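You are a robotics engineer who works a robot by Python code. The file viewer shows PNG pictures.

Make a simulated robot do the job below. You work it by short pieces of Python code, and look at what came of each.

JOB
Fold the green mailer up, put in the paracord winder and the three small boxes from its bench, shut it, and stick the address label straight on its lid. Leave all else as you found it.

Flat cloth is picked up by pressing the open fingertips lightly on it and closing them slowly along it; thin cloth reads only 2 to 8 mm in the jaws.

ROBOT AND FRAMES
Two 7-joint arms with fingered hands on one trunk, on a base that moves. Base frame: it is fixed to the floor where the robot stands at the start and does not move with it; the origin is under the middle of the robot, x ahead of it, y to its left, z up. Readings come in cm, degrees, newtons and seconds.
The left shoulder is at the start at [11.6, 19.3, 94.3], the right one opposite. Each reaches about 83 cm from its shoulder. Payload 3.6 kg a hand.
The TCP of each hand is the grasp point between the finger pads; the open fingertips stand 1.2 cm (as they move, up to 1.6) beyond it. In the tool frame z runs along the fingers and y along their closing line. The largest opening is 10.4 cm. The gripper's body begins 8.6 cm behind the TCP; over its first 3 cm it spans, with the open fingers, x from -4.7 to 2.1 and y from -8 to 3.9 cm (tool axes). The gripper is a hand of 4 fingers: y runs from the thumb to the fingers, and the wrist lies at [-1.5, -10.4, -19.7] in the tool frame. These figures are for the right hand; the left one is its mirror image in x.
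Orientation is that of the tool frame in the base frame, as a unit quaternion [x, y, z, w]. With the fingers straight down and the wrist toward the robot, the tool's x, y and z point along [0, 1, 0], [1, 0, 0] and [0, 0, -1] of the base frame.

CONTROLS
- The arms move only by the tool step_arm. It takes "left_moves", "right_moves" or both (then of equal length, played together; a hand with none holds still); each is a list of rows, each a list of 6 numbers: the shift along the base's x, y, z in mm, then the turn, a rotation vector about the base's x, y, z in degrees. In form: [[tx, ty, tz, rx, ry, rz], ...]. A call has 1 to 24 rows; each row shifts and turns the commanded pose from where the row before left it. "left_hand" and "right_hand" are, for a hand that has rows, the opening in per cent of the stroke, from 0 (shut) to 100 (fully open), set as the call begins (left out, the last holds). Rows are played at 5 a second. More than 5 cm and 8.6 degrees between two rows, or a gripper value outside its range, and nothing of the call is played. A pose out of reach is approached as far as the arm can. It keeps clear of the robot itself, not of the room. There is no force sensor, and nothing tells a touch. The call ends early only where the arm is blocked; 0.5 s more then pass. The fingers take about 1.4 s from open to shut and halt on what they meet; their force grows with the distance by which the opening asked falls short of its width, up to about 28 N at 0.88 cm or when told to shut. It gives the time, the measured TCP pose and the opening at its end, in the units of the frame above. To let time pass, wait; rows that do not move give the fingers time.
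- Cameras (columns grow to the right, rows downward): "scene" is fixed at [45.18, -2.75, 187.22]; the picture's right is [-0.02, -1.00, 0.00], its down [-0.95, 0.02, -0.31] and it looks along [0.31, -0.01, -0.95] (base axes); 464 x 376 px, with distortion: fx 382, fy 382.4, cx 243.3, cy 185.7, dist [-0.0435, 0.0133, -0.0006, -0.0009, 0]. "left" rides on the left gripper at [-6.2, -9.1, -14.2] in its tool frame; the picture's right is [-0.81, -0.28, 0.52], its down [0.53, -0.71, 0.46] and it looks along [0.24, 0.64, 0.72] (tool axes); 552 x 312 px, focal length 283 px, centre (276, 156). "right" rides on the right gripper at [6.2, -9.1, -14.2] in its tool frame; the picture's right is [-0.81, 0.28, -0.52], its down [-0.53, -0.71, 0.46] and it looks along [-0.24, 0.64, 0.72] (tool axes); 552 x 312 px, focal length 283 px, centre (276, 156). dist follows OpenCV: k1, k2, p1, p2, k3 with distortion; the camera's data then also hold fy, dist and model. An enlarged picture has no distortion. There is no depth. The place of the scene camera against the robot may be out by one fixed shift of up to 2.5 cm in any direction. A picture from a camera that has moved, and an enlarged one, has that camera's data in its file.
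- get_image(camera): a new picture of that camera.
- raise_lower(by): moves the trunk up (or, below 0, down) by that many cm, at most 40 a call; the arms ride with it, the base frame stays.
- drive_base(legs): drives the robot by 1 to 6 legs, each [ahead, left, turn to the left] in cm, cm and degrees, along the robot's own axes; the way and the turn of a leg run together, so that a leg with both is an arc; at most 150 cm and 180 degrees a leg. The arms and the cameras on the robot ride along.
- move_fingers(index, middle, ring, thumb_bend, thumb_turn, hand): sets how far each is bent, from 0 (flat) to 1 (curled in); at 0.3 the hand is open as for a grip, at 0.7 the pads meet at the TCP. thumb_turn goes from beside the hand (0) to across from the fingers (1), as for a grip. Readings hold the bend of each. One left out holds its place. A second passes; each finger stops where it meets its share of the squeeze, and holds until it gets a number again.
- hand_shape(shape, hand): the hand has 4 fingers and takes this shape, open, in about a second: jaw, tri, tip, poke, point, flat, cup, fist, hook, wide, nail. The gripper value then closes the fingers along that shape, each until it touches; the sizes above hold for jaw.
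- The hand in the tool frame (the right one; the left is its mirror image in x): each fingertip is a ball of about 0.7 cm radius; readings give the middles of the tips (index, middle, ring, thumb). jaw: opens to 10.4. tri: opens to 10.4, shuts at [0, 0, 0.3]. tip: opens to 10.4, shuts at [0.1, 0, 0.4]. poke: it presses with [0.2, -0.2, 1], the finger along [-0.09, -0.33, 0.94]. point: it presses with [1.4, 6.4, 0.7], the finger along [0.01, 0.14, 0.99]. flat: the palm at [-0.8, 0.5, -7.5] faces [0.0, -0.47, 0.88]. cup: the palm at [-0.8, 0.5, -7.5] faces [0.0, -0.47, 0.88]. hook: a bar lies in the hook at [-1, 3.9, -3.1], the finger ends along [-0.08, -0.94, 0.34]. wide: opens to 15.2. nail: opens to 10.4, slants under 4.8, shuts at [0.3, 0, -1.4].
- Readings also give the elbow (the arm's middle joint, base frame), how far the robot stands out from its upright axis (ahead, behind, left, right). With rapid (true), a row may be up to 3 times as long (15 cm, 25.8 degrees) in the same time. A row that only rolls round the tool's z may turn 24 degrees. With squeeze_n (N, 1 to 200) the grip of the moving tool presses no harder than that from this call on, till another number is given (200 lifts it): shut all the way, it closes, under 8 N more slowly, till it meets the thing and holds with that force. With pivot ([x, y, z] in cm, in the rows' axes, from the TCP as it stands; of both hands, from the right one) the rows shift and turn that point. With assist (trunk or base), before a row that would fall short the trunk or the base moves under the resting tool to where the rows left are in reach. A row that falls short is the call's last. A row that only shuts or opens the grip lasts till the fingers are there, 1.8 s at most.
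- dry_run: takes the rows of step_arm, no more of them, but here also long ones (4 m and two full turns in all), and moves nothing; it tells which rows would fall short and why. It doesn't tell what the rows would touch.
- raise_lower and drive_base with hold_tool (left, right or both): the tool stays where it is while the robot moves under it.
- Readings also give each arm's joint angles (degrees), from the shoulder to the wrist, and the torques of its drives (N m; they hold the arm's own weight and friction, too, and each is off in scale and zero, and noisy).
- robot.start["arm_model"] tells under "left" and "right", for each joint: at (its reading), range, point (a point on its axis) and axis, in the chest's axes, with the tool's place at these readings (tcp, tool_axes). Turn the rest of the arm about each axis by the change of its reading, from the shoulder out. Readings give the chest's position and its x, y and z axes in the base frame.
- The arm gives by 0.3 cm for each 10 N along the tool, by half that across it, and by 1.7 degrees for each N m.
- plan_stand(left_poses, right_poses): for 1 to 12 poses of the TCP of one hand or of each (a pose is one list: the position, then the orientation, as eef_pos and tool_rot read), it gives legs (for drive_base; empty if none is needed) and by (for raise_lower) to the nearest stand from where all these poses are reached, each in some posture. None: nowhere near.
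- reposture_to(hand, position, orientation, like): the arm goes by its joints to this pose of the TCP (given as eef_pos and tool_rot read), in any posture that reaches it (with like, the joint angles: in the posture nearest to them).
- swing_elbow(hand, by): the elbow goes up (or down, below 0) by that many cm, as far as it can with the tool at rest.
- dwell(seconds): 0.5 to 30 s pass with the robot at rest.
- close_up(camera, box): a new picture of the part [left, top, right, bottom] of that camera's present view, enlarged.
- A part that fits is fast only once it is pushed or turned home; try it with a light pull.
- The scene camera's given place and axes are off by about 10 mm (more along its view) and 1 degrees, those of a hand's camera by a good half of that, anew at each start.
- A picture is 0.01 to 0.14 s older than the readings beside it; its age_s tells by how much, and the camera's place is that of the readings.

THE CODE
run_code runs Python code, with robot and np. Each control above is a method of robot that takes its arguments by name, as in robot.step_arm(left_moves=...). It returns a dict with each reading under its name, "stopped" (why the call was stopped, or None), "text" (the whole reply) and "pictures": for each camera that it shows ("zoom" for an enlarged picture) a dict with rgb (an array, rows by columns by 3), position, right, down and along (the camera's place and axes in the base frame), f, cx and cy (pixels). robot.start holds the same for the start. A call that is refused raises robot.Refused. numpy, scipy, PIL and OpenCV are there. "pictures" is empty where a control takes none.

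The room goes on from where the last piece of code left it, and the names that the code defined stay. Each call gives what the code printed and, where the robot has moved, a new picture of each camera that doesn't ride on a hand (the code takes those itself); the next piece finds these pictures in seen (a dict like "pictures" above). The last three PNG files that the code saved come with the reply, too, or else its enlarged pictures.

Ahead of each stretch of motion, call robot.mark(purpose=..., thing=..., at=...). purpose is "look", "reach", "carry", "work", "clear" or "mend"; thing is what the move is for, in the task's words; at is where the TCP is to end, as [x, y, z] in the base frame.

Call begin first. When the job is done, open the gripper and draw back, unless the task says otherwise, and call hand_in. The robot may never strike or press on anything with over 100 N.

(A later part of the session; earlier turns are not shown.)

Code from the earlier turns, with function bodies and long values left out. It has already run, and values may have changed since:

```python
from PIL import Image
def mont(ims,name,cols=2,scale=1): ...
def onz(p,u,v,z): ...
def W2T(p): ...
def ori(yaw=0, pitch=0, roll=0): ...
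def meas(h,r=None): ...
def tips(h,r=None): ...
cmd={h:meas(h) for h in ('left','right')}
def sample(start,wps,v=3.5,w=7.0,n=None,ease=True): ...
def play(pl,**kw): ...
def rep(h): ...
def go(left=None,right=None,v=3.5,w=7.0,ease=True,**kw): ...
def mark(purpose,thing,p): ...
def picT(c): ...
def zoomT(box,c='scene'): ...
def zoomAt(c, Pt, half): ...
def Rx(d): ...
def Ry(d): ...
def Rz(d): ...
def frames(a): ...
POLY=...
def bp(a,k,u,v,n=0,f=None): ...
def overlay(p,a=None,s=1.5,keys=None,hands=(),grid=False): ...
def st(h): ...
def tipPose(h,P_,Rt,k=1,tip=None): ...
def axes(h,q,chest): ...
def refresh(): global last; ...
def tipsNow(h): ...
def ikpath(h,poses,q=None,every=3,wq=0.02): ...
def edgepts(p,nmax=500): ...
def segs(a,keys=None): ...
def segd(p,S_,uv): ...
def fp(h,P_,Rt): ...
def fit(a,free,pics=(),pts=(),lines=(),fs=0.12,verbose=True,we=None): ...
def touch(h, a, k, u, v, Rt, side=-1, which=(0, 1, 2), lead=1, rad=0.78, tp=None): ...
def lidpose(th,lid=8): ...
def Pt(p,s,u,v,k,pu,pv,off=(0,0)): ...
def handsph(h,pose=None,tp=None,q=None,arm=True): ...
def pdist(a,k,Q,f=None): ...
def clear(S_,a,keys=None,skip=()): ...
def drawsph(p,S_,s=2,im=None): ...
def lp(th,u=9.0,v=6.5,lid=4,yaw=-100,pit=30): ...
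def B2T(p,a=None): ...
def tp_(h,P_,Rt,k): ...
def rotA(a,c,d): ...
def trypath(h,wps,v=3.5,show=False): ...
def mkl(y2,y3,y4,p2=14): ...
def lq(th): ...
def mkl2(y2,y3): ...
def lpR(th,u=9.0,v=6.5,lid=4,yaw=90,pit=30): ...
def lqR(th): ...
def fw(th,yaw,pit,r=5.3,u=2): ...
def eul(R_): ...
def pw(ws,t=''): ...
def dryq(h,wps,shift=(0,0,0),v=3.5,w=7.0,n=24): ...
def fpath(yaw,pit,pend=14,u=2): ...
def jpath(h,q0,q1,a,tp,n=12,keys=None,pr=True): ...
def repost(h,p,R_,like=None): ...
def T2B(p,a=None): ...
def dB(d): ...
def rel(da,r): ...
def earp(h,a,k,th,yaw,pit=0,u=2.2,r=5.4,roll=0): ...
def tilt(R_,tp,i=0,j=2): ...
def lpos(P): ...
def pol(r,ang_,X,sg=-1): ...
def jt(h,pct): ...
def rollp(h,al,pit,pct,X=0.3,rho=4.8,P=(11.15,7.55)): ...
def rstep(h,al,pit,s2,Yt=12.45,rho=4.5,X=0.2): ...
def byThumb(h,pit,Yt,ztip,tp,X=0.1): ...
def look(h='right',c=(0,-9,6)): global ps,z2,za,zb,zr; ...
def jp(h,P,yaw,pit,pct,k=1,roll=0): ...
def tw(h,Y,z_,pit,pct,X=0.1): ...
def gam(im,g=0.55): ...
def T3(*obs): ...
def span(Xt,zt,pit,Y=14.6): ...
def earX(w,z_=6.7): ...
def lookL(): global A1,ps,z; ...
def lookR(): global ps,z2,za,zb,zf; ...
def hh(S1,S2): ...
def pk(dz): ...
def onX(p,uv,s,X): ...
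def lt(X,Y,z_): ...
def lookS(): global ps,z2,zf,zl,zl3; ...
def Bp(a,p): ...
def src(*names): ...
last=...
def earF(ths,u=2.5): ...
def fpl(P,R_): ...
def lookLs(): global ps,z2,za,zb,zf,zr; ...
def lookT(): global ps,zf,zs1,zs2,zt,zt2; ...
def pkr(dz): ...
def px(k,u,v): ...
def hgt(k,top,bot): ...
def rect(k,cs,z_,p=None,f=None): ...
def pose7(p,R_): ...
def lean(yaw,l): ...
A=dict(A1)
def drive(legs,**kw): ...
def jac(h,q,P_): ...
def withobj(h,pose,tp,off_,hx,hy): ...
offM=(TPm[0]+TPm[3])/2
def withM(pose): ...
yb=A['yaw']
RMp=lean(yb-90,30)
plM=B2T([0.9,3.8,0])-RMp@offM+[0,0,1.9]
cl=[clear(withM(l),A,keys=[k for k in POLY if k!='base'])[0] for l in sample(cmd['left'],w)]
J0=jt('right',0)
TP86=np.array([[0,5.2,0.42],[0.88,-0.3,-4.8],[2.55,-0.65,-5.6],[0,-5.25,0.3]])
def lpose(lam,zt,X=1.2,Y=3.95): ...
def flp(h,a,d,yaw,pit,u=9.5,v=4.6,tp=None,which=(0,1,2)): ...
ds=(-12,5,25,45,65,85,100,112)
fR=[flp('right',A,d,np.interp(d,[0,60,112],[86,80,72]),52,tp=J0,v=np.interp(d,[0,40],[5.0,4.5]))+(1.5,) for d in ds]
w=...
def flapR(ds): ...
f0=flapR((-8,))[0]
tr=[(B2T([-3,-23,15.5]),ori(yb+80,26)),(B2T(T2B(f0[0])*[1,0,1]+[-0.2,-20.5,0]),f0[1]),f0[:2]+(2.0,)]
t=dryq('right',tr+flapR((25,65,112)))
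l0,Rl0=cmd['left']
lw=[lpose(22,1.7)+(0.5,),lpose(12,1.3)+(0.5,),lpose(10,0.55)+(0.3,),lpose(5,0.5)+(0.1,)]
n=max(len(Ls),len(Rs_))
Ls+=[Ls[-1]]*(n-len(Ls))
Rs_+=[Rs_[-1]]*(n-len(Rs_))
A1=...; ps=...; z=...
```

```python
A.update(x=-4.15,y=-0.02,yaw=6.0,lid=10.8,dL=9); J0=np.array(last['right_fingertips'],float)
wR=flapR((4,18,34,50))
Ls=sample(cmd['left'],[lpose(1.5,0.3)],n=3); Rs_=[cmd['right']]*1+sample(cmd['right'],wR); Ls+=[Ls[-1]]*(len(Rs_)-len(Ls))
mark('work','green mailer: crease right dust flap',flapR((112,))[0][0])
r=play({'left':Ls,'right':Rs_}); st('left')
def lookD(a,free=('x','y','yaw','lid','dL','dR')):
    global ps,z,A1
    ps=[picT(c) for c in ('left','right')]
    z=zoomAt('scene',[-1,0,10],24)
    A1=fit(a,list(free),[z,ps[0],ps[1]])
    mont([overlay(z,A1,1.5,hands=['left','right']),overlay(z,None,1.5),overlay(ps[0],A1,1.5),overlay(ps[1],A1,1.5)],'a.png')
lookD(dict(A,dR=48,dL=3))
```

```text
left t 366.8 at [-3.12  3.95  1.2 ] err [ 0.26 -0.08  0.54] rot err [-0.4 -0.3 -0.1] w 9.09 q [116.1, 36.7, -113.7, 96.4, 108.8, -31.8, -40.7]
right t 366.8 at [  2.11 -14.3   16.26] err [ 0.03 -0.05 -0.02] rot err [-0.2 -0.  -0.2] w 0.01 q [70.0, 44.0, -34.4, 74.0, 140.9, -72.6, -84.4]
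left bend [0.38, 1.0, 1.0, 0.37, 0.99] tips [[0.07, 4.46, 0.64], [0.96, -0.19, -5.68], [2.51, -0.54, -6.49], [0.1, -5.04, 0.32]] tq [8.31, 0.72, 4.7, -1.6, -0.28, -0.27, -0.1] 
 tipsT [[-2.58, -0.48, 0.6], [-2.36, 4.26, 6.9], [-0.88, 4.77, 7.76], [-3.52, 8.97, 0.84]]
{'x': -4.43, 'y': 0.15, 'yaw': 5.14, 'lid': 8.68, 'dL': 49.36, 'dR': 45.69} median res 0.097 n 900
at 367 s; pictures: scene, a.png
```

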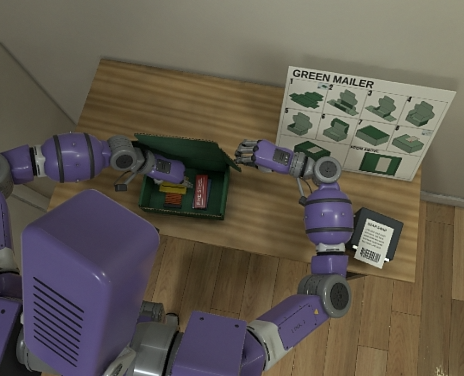

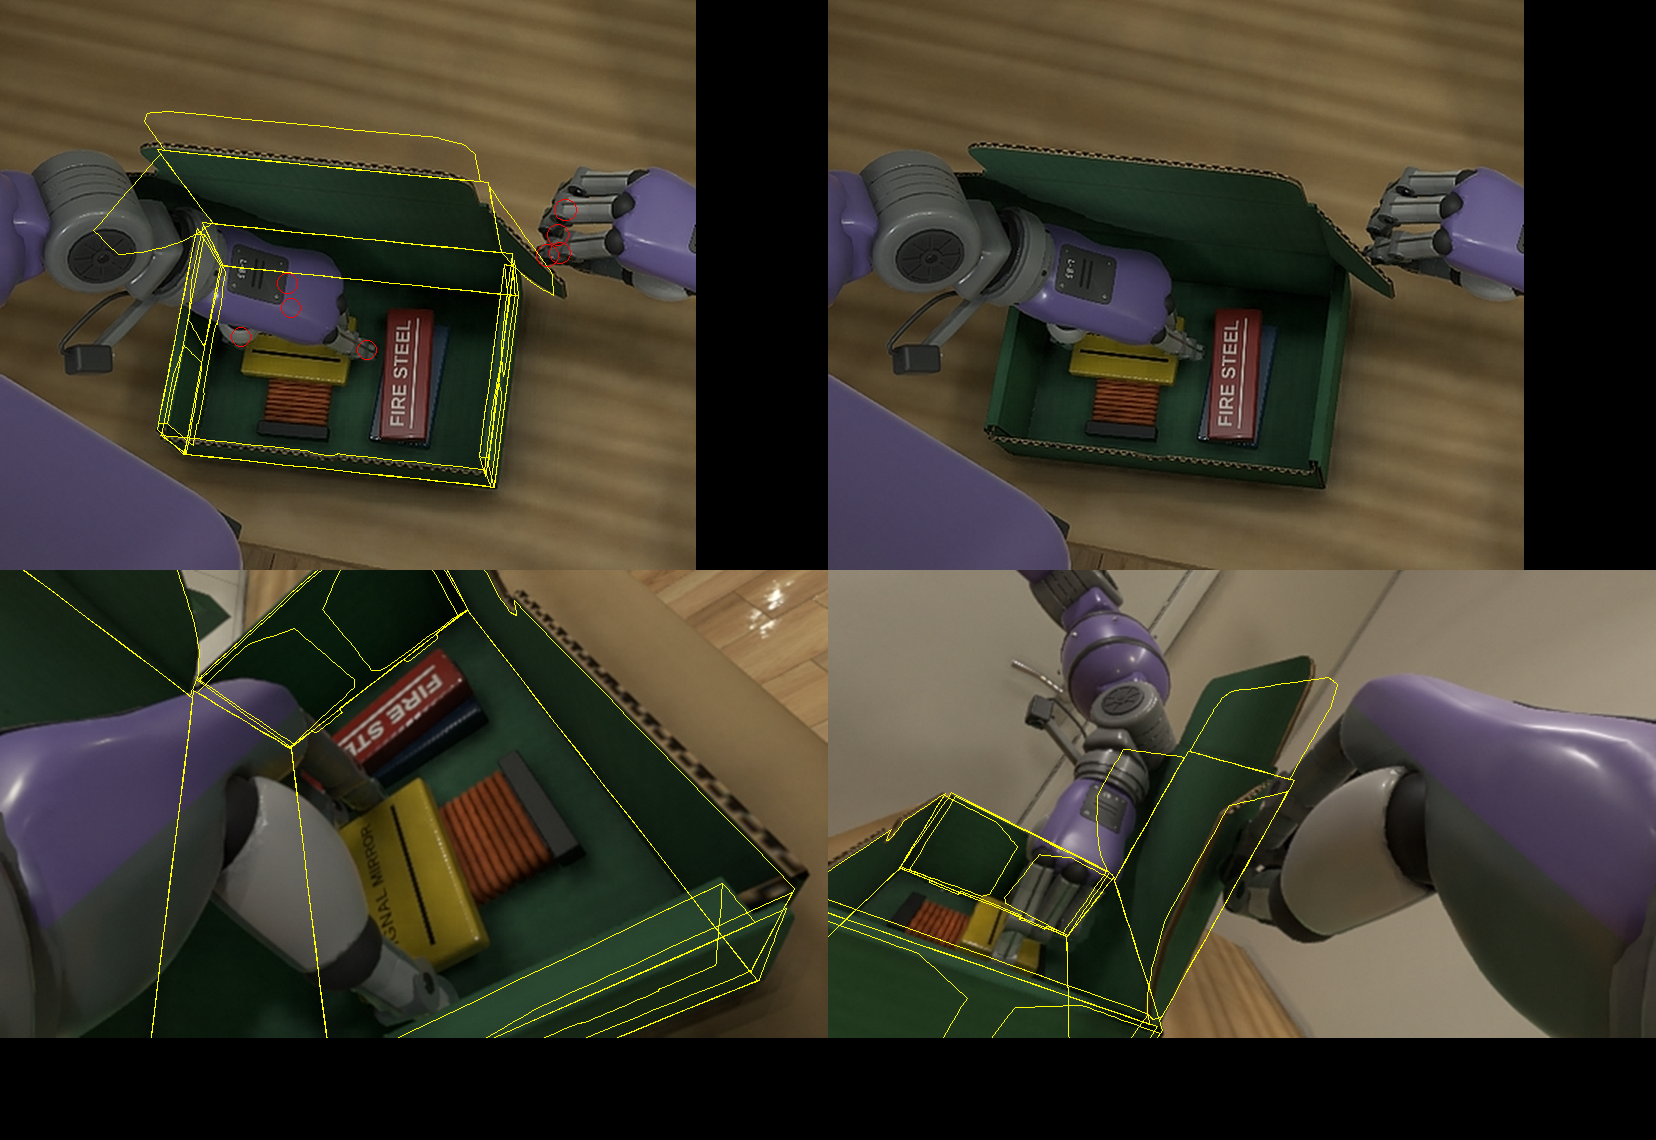

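```python
pts=[Pt(z,1.5,566,296,'dR',6.4,6.35),Pt(ps[1],1.5,1310-828,657-570,'tuck',-9.4,6.05)]
A1=fit(dict(A,x=-4.4,y=0.1,yaw=5.2,lid=17,dR=40,dL=-3),['x','y','yaw','lid','dR','tuck'],[z,ps[0],ps[1]])
mont([overlay(z,A1,1.5,hands=['left','right']),overlay(ps[1],A1,1.5)],'a.png')
```

```text
{'x': -4.42, 'y': 0.15, 'yaw': 5.19, 'lid': 15.49, 'dR': 37.45, 'tuck': -1.57} median res 0.058 n 900
at 367 s; pictures: a.png
```

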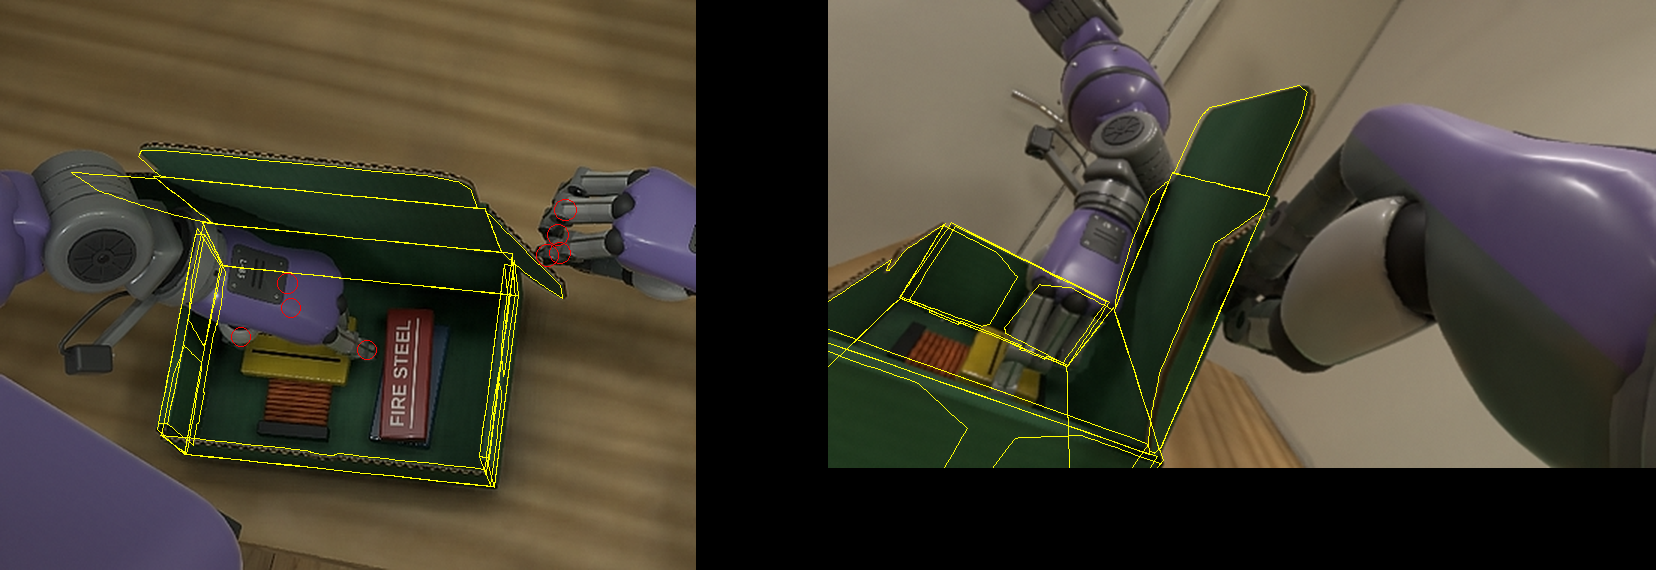

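```python
A=dict(A1,dL=-8); yb=A['yaw']
def flapR(ds,a=None,v=4.6): return [flp('right',a or A,d,np.interp(d,[0,60,112],[80,79,74]),52,tp=J0,v=v)+(1.4,) for d in ds]
wR=flapR((52,70,88,104,116))
for d,w in zip((52,70,88,104,116),wR): print(d,T2B(w[0]+J0@w[1].T)[:3].round(1).tolist(),clear(handsph('right',w[:2],J0,arm=False),dict(A,dR=d))[:2])
t=dryq('right',wR); print(t)
if t.startswith('every'):
    r=go(right=wR); rep('left')
    lookD(dict(A,dR=114),('x','y','yaw','lid','dR'))
```

```text
52 [[3.3, -14.1, 16.0], [5.0, -14.5, 15.9], [6.5, -15.0, 16.2]] [(0.2, 'dR', 'f0'), (3.6, 'lid', 'f1')]
70 [[2.3, -13.0, 15.8], [4.0, -13.5, 15.7], [5.5, -14.0, 16.0]] [(0.2, 'dR', 'f0'), (2.9, 'lid', 'f2')]
88 [[1.5, -11.6, 15.7], [3.2, -12.1, 15.6], [4.7, -12.7, 15.9]] [(0.2, 'dR', 'f0'), (2.1, 'lid', 'f2')]
104 [[0.7, -10.0, 15.7], [2.3, -10.6, 15.6], [3.8, -11.2, 15.9]] [(0.2, 'dR', 'f0'), (1.8, 'lid', 'f2')]
116 [[-0.1, -8.6, 15.6], [1.5, -9.3, 15.6], [3.0, -9.9, 15.8]] [(0.2, 'dR', 'f2'), (1.9, 'lid', 'f2')]
every row is in reach
right t 368.7 at [-3.38 -9.16 15.58] err [-0.08 -0.    0.03] rot err [ 0.1 -0.1  0.1] w 0.01 q [56.6, 49.8, -32.6, 98.2, 139.8, -52.4, -81.6]
left t 368.7 at [-3.09  3.95  1.19] err [ 0.29 -0.09  0.53] rot err [-0.3 -0.4 -0.1] w 9.02 q [116.2, 36.6, -113.9, 96.4, 108.5, -31.7, -40.3]
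{'x': -4.54, 'y': 0.26, 'yaw': 4.69, 'lid': 14.34, 'dR': 114.0} median res 0.084 n 900
at 369 s; pictures: scene, a.png
```

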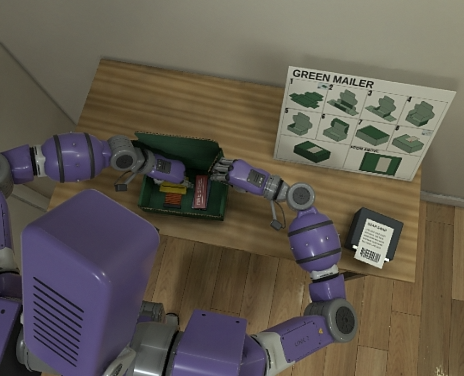

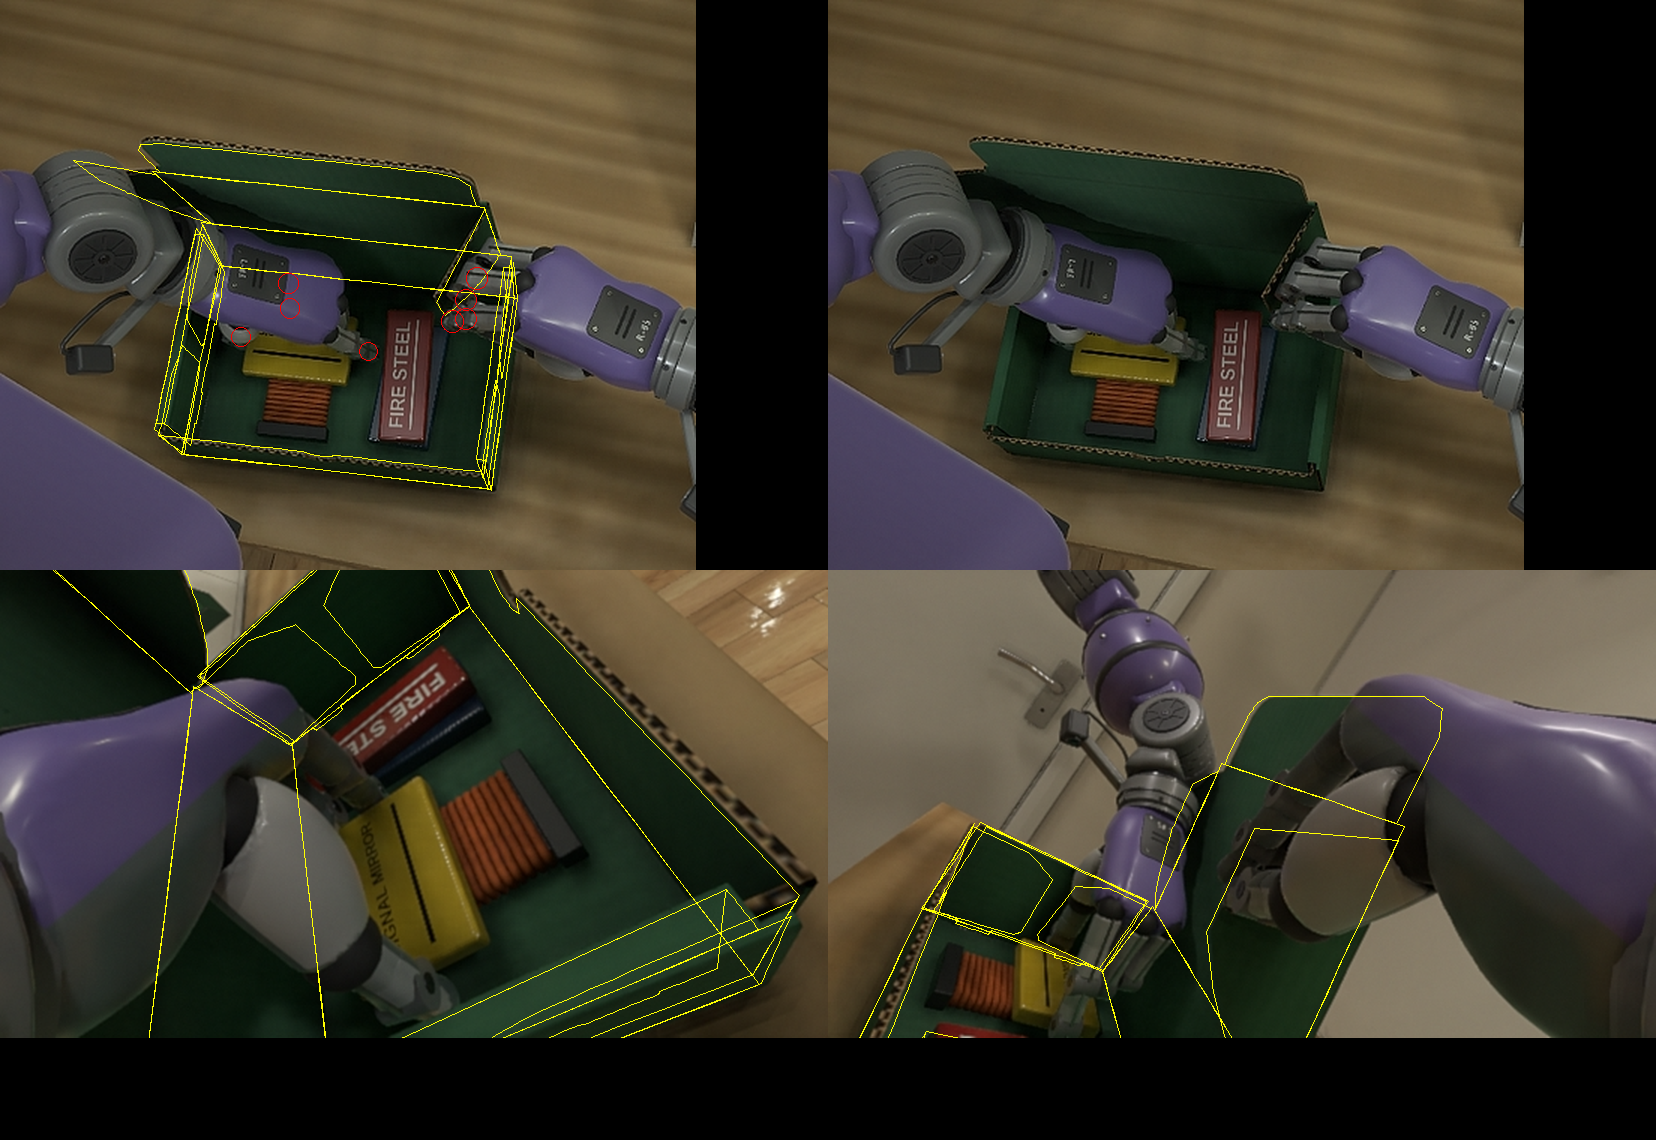

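```python
import linecache
A=dict(A1)
lookD(A)
st('left');st('right')
Image.fromarray(picT('scene')['rgb']).resize((928,752),Image.LANCZOS).save('s.png')
```

```text
{'x': -4.55, 'y': 0.25, 'yaw': 4.67, 'lid': 14.32, 'dL': 5.06, 'dR': 114.0} median res 0.079 n 900
left bend [0.37, 1.0, 1.0, 0.38, 0.99] tips [[-0.07, 4.58, 0.62], [0.89, -0.27, -5.71], [2.48, -0.46, -6.49], [0.1, -5.04, 0.32]] tq [8.32, 0.99, 3.6, -0.48, -0.34, -0.52, -0.07] 
 tipsT [[-2.67, -0.62, 0.6], [-2.42, 4.32, 6.92], [-0.88, 4.67, 7.75], [-3.49, 8.97, 0.84]]
right bend [0.71, 0.72, 0.71, 0.7, 1.0] tips [[0.57, 0.33, 0.39], [-1.13, 0.14, 0.27], [-2.7, 0.26, 0.02], [-0.05, -0.47, 0.18]] tq [7.96, 7.23, 8.13, 4.7, 1.03, 0.11, 0.11] 
 tipsT [[-3.84, -8.55, 15.6], [-2.21, -9.07, 15.53], [-0.69, -9.49, 15.78], [-3.36, -9.31, 15.1]]
at 369 s; pictures: a.png, s.png
```

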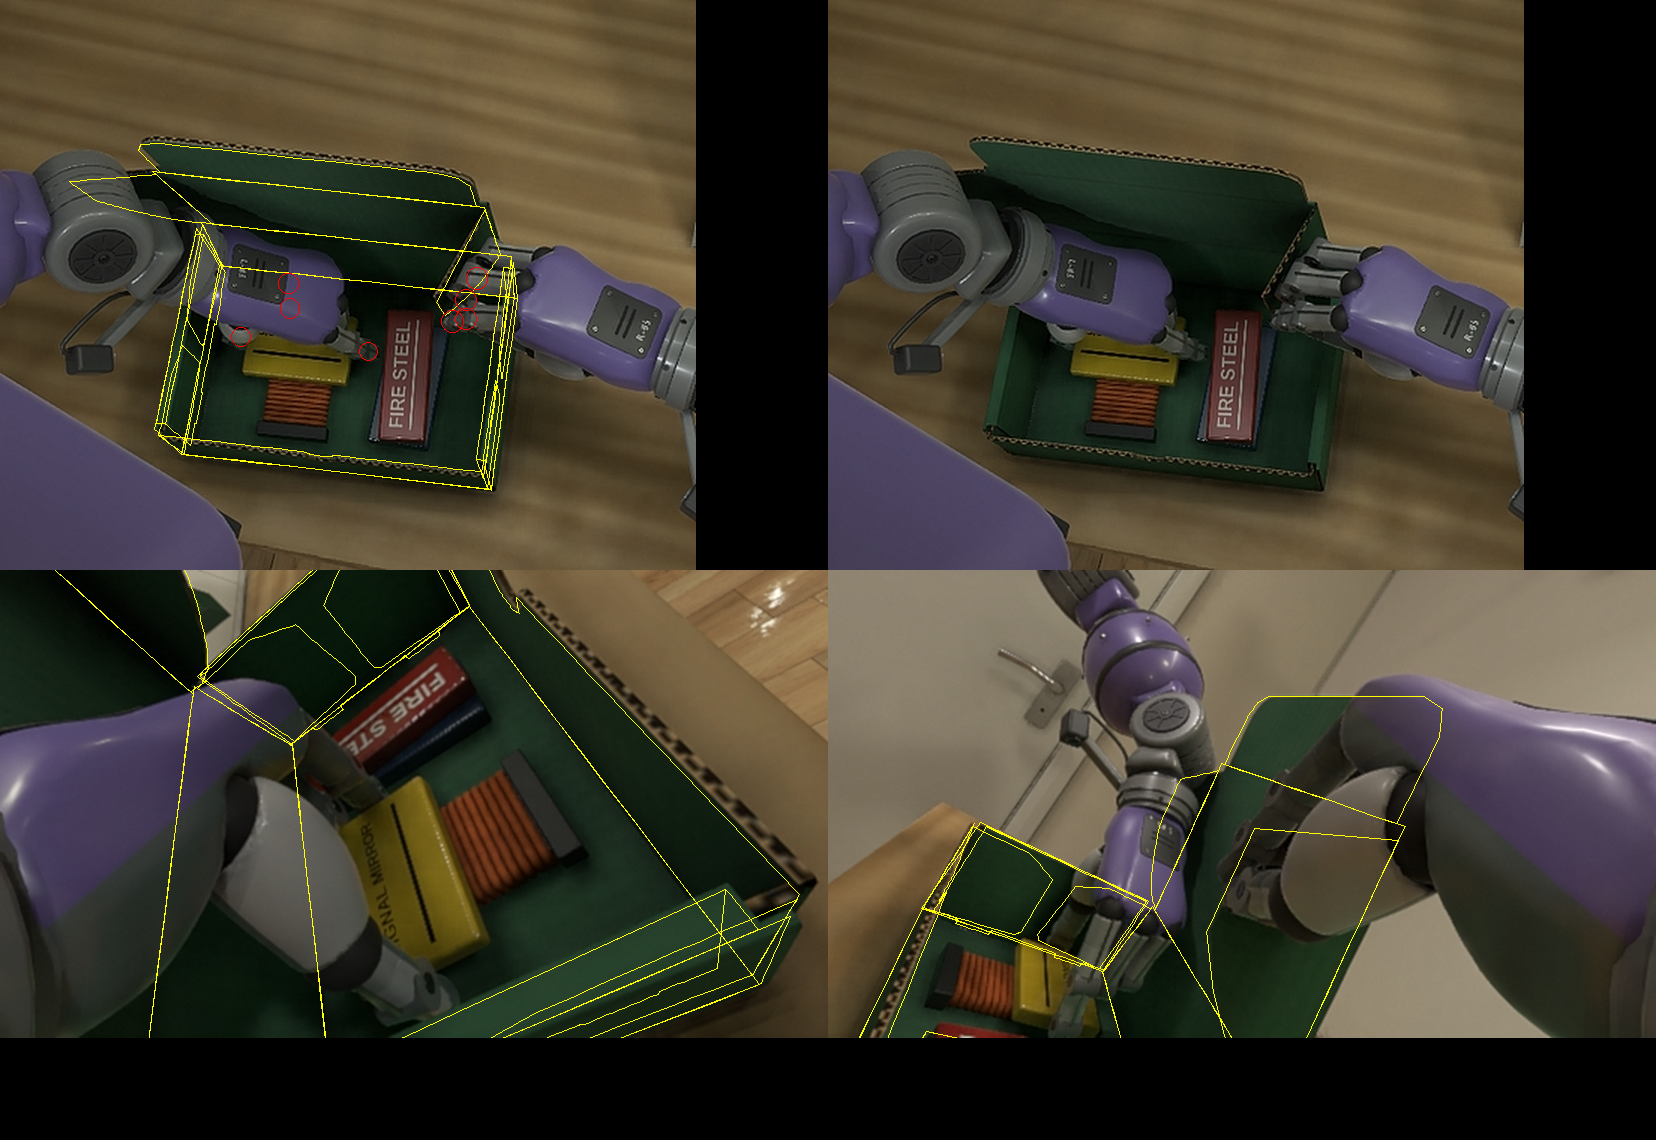

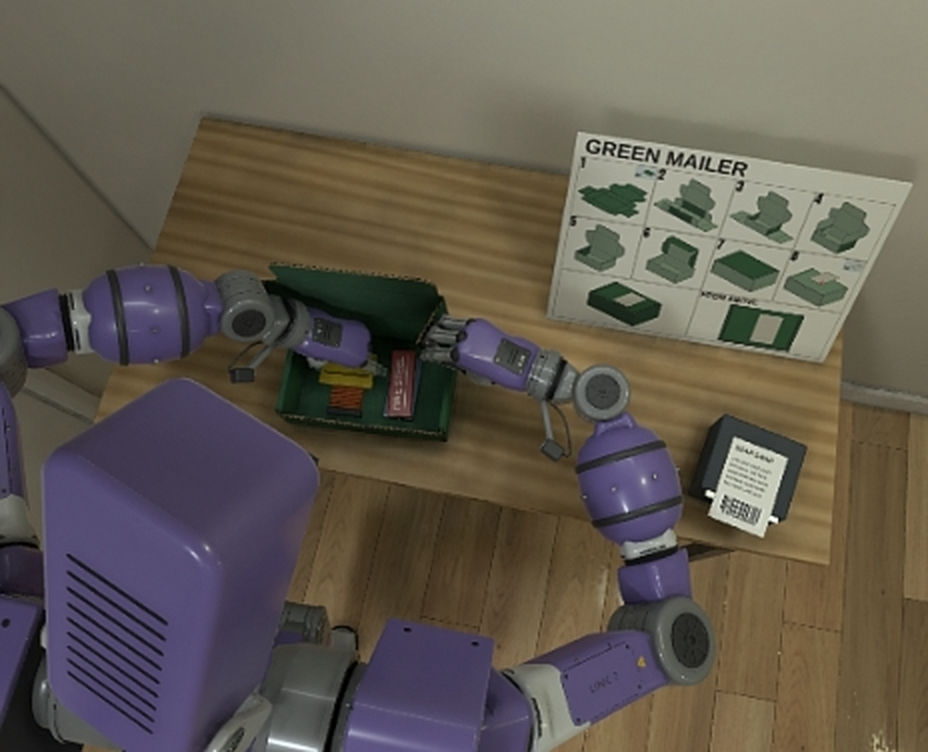

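```python
A=dict(A1,dL=0)
ps_=picT('scene')
def ray(p,u,v):
    a=onz(p,u,v,0); d=a-p['position']; return p['position'],d/np.linalg.norm(d)
for uv in ((2,44),(40,84),(75,120)):
    o,d=ray(ps_,*uv); print(uv,(o+d*(35-o[0])/d[0]).round(1))
print('elbows',W2T(np.array(last['left_elbow'])).round(1),W2T(np.array(last['right_elbow'])).round(1))
print(clear(handsph('left'),A)[:5])
print(cmd['left'][0],meas('left')[0],T2B(cmd['left'][0]))
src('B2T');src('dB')
TP0=np.array([[-0.1,0.65,0.42],[0.88,-0.3,-5.2],[2.5,-0.6,-6.0],[0,-0.7,0.3]])
def flapL(ds,a=None,v=4.6,u=9.5): return [flp('left',a or A,d,np.interp(d,[0,60,112],[82,80,74]),52,tp=TP0,v=v,u=u,which=(0,3))+(1.4,) for d in ds]
for d in (-15,0,20,45,70,90,100):
    p,R_,_=flapL([d])[0]; print(d,T2B(p).round(2),clear(handsph('left',(p,R_),TP0,arm=False),dict(A,dL=d))[:3])
```

```text
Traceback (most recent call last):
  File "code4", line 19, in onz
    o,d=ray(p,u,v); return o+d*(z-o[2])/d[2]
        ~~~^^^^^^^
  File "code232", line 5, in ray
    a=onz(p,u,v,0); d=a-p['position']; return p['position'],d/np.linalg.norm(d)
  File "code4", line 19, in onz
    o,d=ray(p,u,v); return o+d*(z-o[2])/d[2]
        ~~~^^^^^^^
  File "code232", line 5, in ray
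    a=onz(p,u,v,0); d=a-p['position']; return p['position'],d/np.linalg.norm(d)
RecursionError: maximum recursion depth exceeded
at 369 s; pictures: none, as the robot has not moved
```

```python
L=linecache.getlines('code4'); i=[k for k,l in enumerate(L) if l.startswith('def ray')][0]; j=i+1
while L[j].startswith(' '): j+=1
print(''.join(L[i:j])); exec(''.join(L[i:j]))
for uv in ((2,44),(40,84),(75,120)):
    o,d=ray(ps_,*uv); print(uv,(o+d*(35-o[0])/d[0]).round(1))
print('elbows',W2T(np.array(last['left_elbow'])).round(1),W2T(np.array(last['right_elbow'])).round(1))
print(clear(handsph('left'),A)[:5])
print(cmd['left'][0],meas('left')[0],T2B(cmd['left'][0]))
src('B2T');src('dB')
TP0=np.array([[-0.1,0.65,0.42],[0.88,-0.3,-5.2],[2.5,-0.6,-6.0],[0,-0.7,0.3]])
def flapL(ds,a=None,v=4.6,u=9.5): return [flp('left',a or A,d,np.interp(d,[0,60,112],[82,80,74]),52,tp=TP0,v=v,u=u,which=(0,3))+(1.4,) for d in ds]
for d in (-15,0,20,45,70,90,100):
    p,R_,_=flapL([d])[0]; print(d,T2B(p).round(2),clear(handsph('left',(p,R_),TP0,arm=False),dict(A,dL=d))[:3])
```

```text
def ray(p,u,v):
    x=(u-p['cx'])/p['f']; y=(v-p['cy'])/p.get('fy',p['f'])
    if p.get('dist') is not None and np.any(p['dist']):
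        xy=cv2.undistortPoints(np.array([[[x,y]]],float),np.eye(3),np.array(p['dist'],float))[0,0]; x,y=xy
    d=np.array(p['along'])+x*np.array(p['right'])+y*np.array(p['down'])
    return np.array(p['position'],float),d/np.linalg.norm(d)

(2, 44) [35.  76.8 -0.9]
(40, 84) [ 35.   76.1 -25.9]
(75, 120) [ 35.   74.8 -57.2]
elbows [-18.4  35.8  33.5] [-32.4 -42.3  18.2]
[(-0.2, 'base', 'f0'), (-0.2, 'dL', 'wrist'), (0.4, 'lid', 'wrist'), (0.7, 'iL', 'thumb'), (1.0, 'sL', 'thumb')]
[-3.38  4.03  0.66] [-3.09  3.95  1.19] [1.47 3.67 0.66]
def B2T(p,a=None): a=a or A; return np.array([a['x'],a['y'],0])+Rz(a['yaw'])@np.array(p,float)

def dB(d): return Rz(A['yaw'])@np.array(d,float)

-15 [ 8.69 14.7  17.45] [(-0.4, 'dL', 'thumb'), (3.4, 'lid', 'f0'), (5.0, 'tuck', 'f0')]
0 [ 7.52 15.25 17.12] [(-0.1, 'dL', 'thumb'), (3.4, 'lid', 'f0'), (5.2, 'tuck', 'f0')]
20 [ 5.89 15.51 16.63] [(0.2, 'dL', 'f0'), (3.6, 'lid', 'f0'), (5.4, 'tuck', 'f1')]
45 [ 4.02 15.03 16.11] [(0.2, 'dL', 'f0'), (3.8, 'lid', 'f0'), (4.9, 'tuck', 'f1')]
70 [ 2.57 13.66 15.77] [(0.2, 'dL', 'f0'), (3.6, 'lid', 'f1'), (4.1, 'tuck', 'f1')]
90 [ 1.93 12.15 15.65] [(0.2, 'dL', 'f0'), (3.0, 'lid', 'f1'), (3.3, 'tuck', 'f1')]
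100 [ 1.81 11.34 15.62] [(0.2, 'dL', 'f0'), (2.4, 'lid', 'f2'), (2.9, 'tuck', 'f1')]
at 369 s; pictures: none, as the robot has not moved
```

```python
def flapL(ds,a=None,v=4.6,u=9.5): return [flp('left',a or A,d,np.interp(d,[0,60,112],[88,81,74]),np.interp(d,[0,60],[46,52]),tp=TP0,v=v,u=u,which=(0,3))+(1.4,) for d in ds]
yb=A['yaw']
R0=cmd['left'][1]
w1=[(B2T([1.4,3.4,1.6]),R0,1.0),(B2T([0.9,3.4,4.5]),R0,2.5),(B2T([-0.4,3.8,10.0]),ori(yb-90,4))]
pL0=flapL([0])[0]
w2=[(B2T([-1.5,11,14.5]),ori(yb-84,18)),(B2T([0.5,19,17]),ori(yb-82,34)),(B2T([5,21.3,17.5]),ori(yb-84,42)),(B2T([9.3,20,17.5]),ori(yb-87,45)),(B2T([10.0,17,17.3]),pL0[1],2.2),(B2T([9.6,15.2,17.2]),pL0[1],1.5)]
print(dryq('left',w1+w2)); Q=trypath('left',w1+w2)
TPo=np.array(last['left_fingertips'])
P_=sample(cmd['left'],w1+w2)
for i,(ps1,q) in enumerate(zip(P_,Q)):
    S_=handsph('left',ps1,TPo if i<8 else TP0,q=q); print(i,T2B(ps1[0]).round(1),clear(S_,A,skip=())[:3],hh(S_,handsph('right')))
```

```text
every row is in reach
left n 16 maxerr 0.0 at 7 maxstep [ 5.  8.  6. 12. 12.  9. 13.] min [  92.   37. -114.   66.  108.  -72.  -96.] max [122.  75. -68. 113. 164. -32. -36.] end [ 92.  52. -68.  70. 159. -68. -93.]
0 [1.4 3.5 1.1] [(-0.3, 'base', 'f0'), (-0.0, 'dL', 'wrist'), (0.6, 'lid', 'wrist')] (np.float64(9.5), 'palm', 'f0')
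1 [1.2 3.4 2.6] [(0.1, 'dL', 'wrist'), (0.5, 'lid', 'wrist'), (0.8, 'tuck', 'wrist')] (np.float64(8.7), 'palm', 'f0')
2 [0.8 3.4 5.1] [(0.6, 'lid', 'wrist'), (0.7, 'dL', 'wrist'), (0.7, 'tuck', 'wrist')] (np.float64(8.2), 'palm', 'f0')
3 [-0.   3.7  8.3] [(1.1, 'tuck', 'wrist'), (1.2, 'lid', 'palm'), (1.4, 'iL', 'thumb')] (np.float64(7.4), 'f0', 'f0')
4 [-0.6  5.1 10.8] [(1.5, 'tuck', 'palm'), (1.7, 'lid', 'palm'), (1.8, 'iL', 'thumb')] (np.float64(8.5), 'f0', 'f0')
5 [-1.   7.9 12.5] [(2.0, 'tuck', 'palm'), (2.1, 'lid', 'palm'), (2.6, 'dL', 'palm')] (np.float64(11.0), 'f0', 'f0')
6 [-1.4 10.6 14.3] [(2.7, 'tuck', 'palm'), (3.0, 'lid', 'palm'), (3.3, 'dL', 'f2')] (np.float64(13.5), 'f0', 'f0')
7 [-0.8 13.6 15.3] [(3.0, 'dL', 'f2'), (3.7, 'lid', 'f2'), (4.0, 'tuck', 'f2')] (np.float64(16.6), 'f0', 'f0')
8 [-0.1 16.7 16.3] [(3.2, 'dL', 'f2'), (5.7, 'lid', 'f2'), (6.2, 'tuck', 'f1')] (np.float64(23.2), 'f1', 'f0')
9 [ 1.2 19.3 17.1] [(4.1, 'dL', 'f2'), (7.9, 'lid', 'f1'), (8.2, 'tuck', 'f1')] (np.float64(26.0), 'f0', 'f0')
10 [ 4.1 20.8 17.4] [(3.2, 'dL', 'f0'), (9.1, 'lid', 'f0'), (9.6, 'tuck', 'f1')] (np.float64(27.8), 'f0', 'f0')
11 [ 7.1 20.7 17.5] [(2.4, 'dL', 'f0'), (8.7, 'lid', 'f0'), (9.9, 'tuck', 'f0')] (np.float64(28.2), 'f0', 'f0')
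12 [ 9.4 19.4 17.5] [(2.7, 'dL', 'f0'), (7.9, 'lid', 'f0'), (9.2, 'tuck', 'f0')] (np.float64(27.6), 'f0', 'f0')
13 [ 9.9 17.4 17.3] [(2.7, 'dL', 'thumb'), (6.3, 'lid', 'f0'), (7.7, 'tuck', 'f0')] (np.float64(25.9), 'f0', 'f0')
14 [ 9.8 15.9 17.2] [(2.3, 'dL', 'thumb'), (4.9, 'lid', 'f0'), (6.3, 'tuck', 'f0')] (np.float64(24.5), 'f0', 'f0')
15 [ 9.6 15.2 17.2] [(2.2, 'dL', 'thumb'), (4.3, 'lid', 'f0'), (5.7, 'tuck', 'f0')] (np.float64(23.8), 'f0', 'f0')
at 369 s; pictures: scene
```

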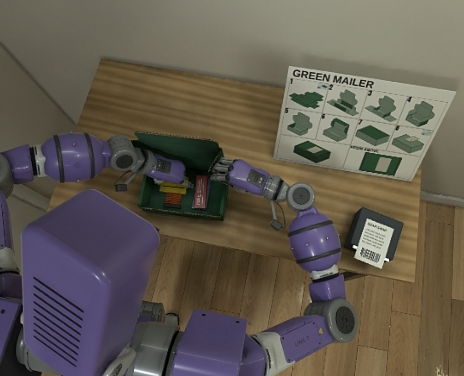

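```python
mark('clear','green mailer floor',w1[-1][0])
pr=sample(cmd['right'],flapR((102,90)),n=3,ease=False)
pl=[cmd['left']]*2+sample(cmd['left'],w1)
pr=pr+[pr[-1]]*(len(pl)-len(pr))
r=play({'left':pl,'right':pr},left_hand=91)
lookD(dict(A,dR=90))
```

```text
left t 371.2 at [-5.16  3.87  9.93] err [ 0.1  -0.14 -0.07] rot err [ 0.  -0.2  0.1] w 9.5 q [124.2, 42.9, -110.0, 105.1, 115.6, -37.7, -39.6]
right t 371.2 at [ -1.59 -11.64  15.89] err [-0.07  0.03  0.14] rot err [ 0.1  0.4 -0.1] w 0.01 q [60.6, 49.4, -33.3, 90.4, 142.1, -59.4, -83.1]
{'x': -4.16, 'y': 0.24, 'yaw': 5.75, 'lid': 6.31, 'dL': 7.19, 'dR': 76.65} median res 0.098 n 900
at 371 s; pictures: scene, a.png
```

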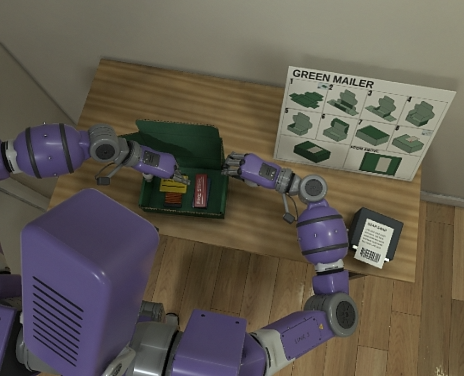

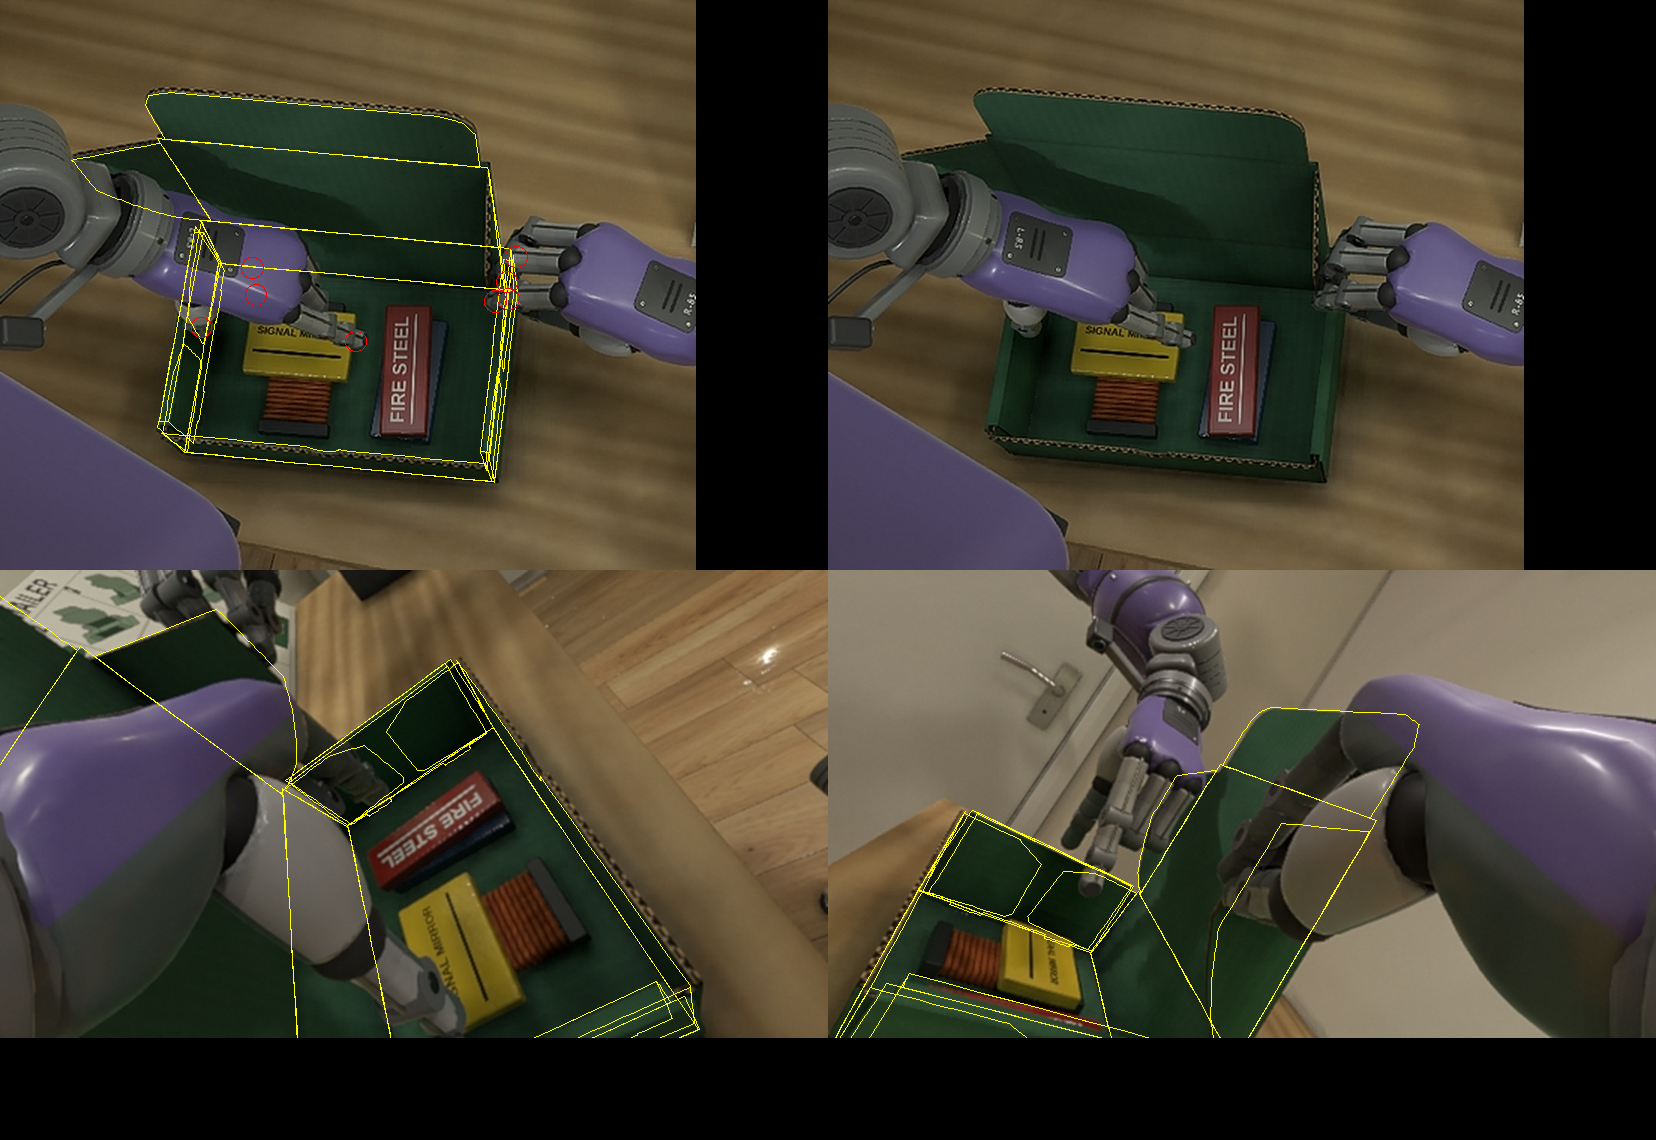

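```python
A=dict(A1)
def rel(h,k,a=None):
    o,U,V,N=frames(a or A)[k]; return ((tips(h)-o)@np.array([U,V,N]).T).round(2)
print(rel('right','dR'))
z1=zoomAt('scene',[0,-10,16],8); z2=zoomAt('left',B2T([5,-11,17]),9); z3=zoomAt('right',B2T([3,-11,16]),7)
mont([overlay(z1,A,1.5,keys=['dR','lid','sR'],hands=['right']),gam(overlay(z1,None,1.5)),overlay(z2,A,1.5,keys=['dR','lid','sR'],hands=['right']),gam(overlay(z3,A,1.5,keys=['dR','lid','sR']))],'a.png')
```

```text
[[ 8.87  6.94  0.68]
 [ 8.69  5.63 -0.21]
 [ 9.11  4.15 -1.06]
 [ 8.36  6.73 -0.19]]
at 371 s; pictures: a.png
```

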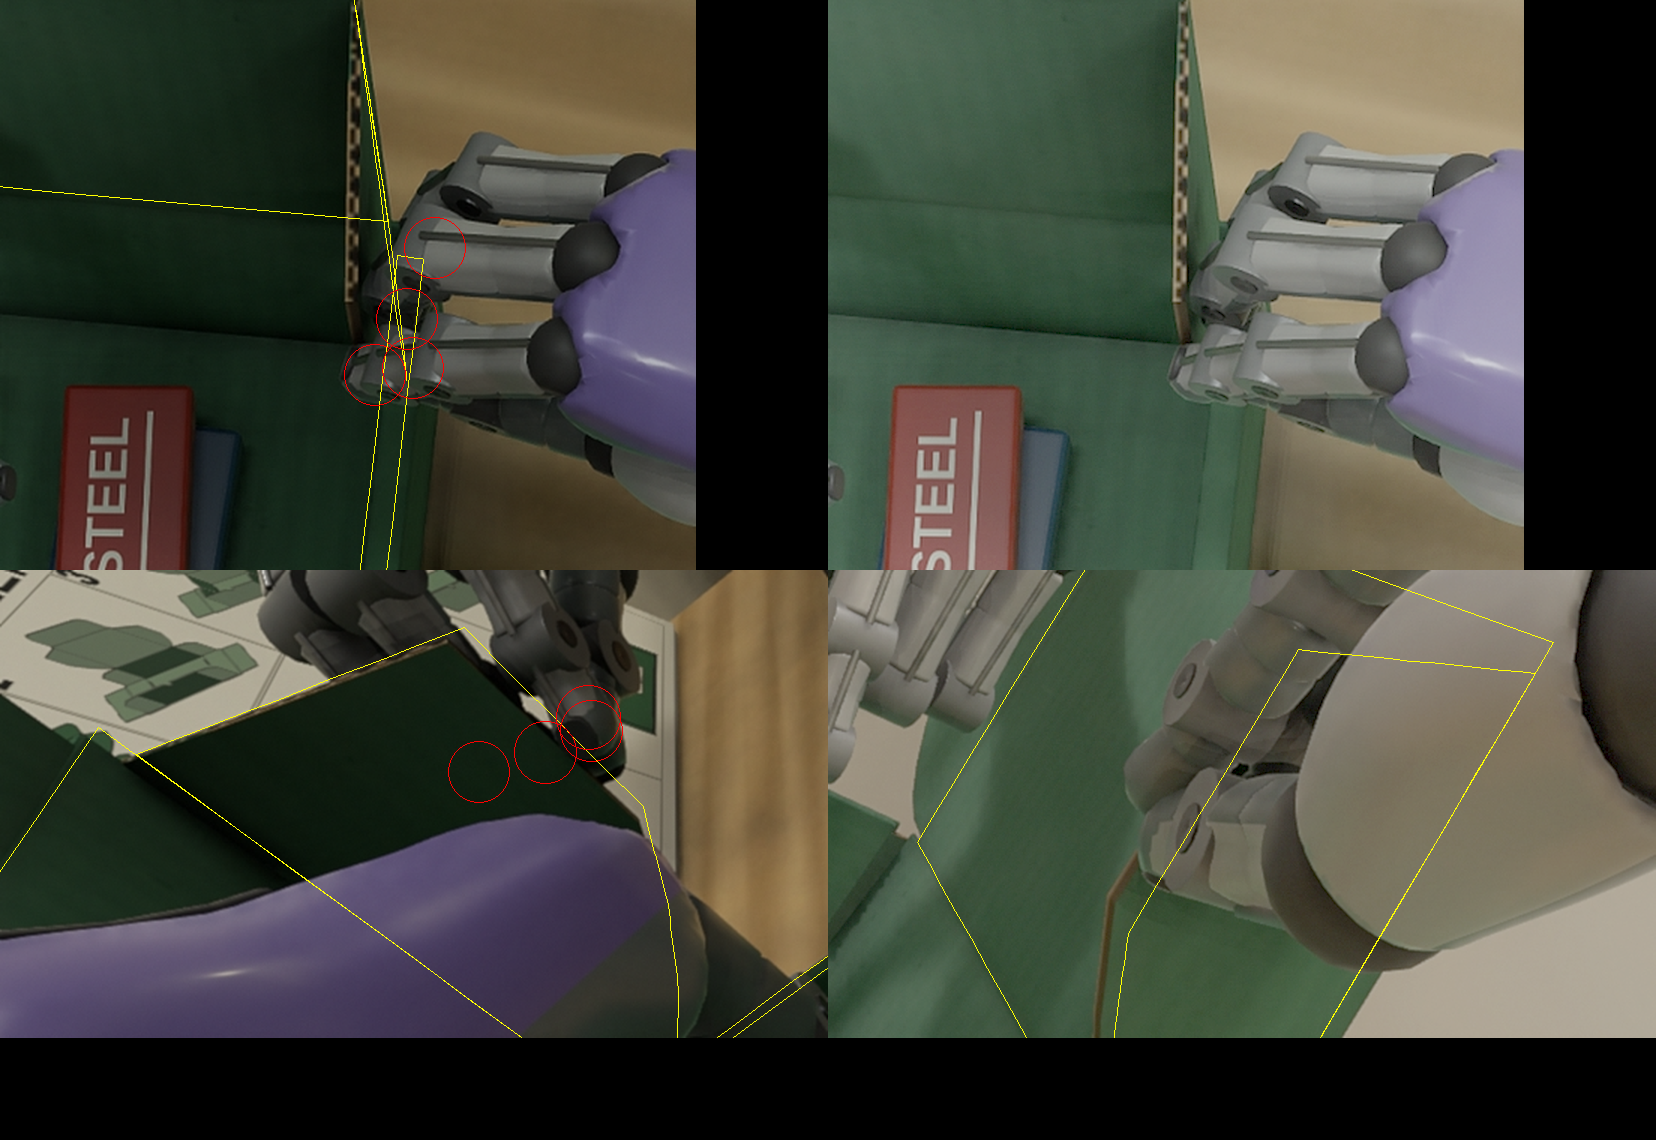

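```python
A=fit(dict(A,dR=87,dL=3),['x','y','yaw','lid','dR','dL'],[z,z1,z2,ps[0]]); print(rel('right','dR'))
yb=A['yaw']
pL0=flapL([0])[0]; print(T2B(pL0[0]))
w2=[(B2T([-1.0,11,14.5]),ori(yb-84,18)),(B2T([1.2,19,17]),ori(yb-82,34)),(B2T([6,21.0,17.5]),ori(yb-84,42)),(B2T([10.0,19.8,17.3]),ori(yb-87,45)),(B2T([10.7,17,17.1]),pL0[1],2.2),(B2T([10.3,15.2,17.0]),pL0[1],1.5)]
print(dryq('left',w2)); Q=trypath('left',w2)
P_=sample(cmd['left'],w2)
for i,(ps1,q) in enumerate(zip(P_,Q)):
    S_=handsph('left',ps1,TPo if i<3 else TP0,q=q); print(i,T2B(ps1[0]).round(1),clear(S_,dict(A,dL=0),skip=())[:3])
```

```text
{'x': -4.15, 'y': 0.17, 'yaw': 5.91, 'lid': 6.35, 'dR': 88.3, 'dL': 6.39} median res 0.065 n 912
[[ 8.88  6.97 -0.66]
 [ 8.69  5.5  -1.27]
 [ 9.11  3.88 -1.81]
 [ 8.36  6.58 -1.47]]
[ 8.83 15.37 16.98]
every row is in reach
left n 12 maxerr 0.0 at 3 maxstep [ 6.  8.  6. 12. 11.  8. 13.] min [  92.   48. -108.   65.  117.  -71.  -96.] max [124.  75. -68. 113. 164. -37. -41.] end [ 92.  52. -68.  68. 159. -68. -93.]
0 [-0.8  5.3 10.9] [(1.8, 'iL', 'thumb'), (1.8, 'sL', 'thumb'), (2.1, 'oL', 'thumb')]
1 [-0.9  8.  12.6] [(3.3, 'oL', 'thumb'), (3.3, 'sL', 'thumb'), (3.4, 'iL', 'thumb')]
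2 [-1.  10.7 14.3] [(4.4, 'tuck', 'palm'), (4.5, 'lid', 'palm'), (4.7, 'dL', 'palm')]
3 [-0.3 13.7 15.3] [(4.2, 'dL', 'f2'), (4.7, 'lid', 'f2'), (5.1, 'tuck', 'f2')]
4 [ 0.5 16.6 16.3] [(4.0, 'dL', 'f2'), (6.4, 'lid', 'f2'), (6.8, 'tuck', 'f2')]
5 [ 1.8 19.2 17.1] [(4.4, 'dL', 'f2'), (8.4, 'lid', 'f1'), (8.8, 'tuck', 'f1')]
6 [ 4.7 20.5 17.4] [(3.5, 'dL', 'f0'), (8.9, 'lid', 'f1'), (9.3, 'tuck', 'f1')]
7 [ 7.8 20.5 17.4] [(2.1, 'dL', 'f0'), (8.5, 'lid', 'f0'), (9.5, 'tuck', 'f1')]
8 [10.1 19.3 17.3] [(2.1, 'dL', 'f0'), (7.6, 'lid', 'f0'), (8.8, 'tuck', 'f0')]
9 [10.6 17.3 17.1] [(1.8, 'dL', 'f0'), (5.9, 'lid', 'f0'), (7.2, 'tuck', 'f0')]
10 [10.4 15.9 17. ] [(1.5, 'dL', 'f0'), (4.5, 'lid', 'f0'), (5.8, 'tuck', 'f0')]
11 [10.3 15.2 17. ] [(1.4, 'dL', 'f0'), (3.9, 'lid', 'f0'), (5.2, 'tuck', 'f0')]
at 371 s; pictures: scene
```

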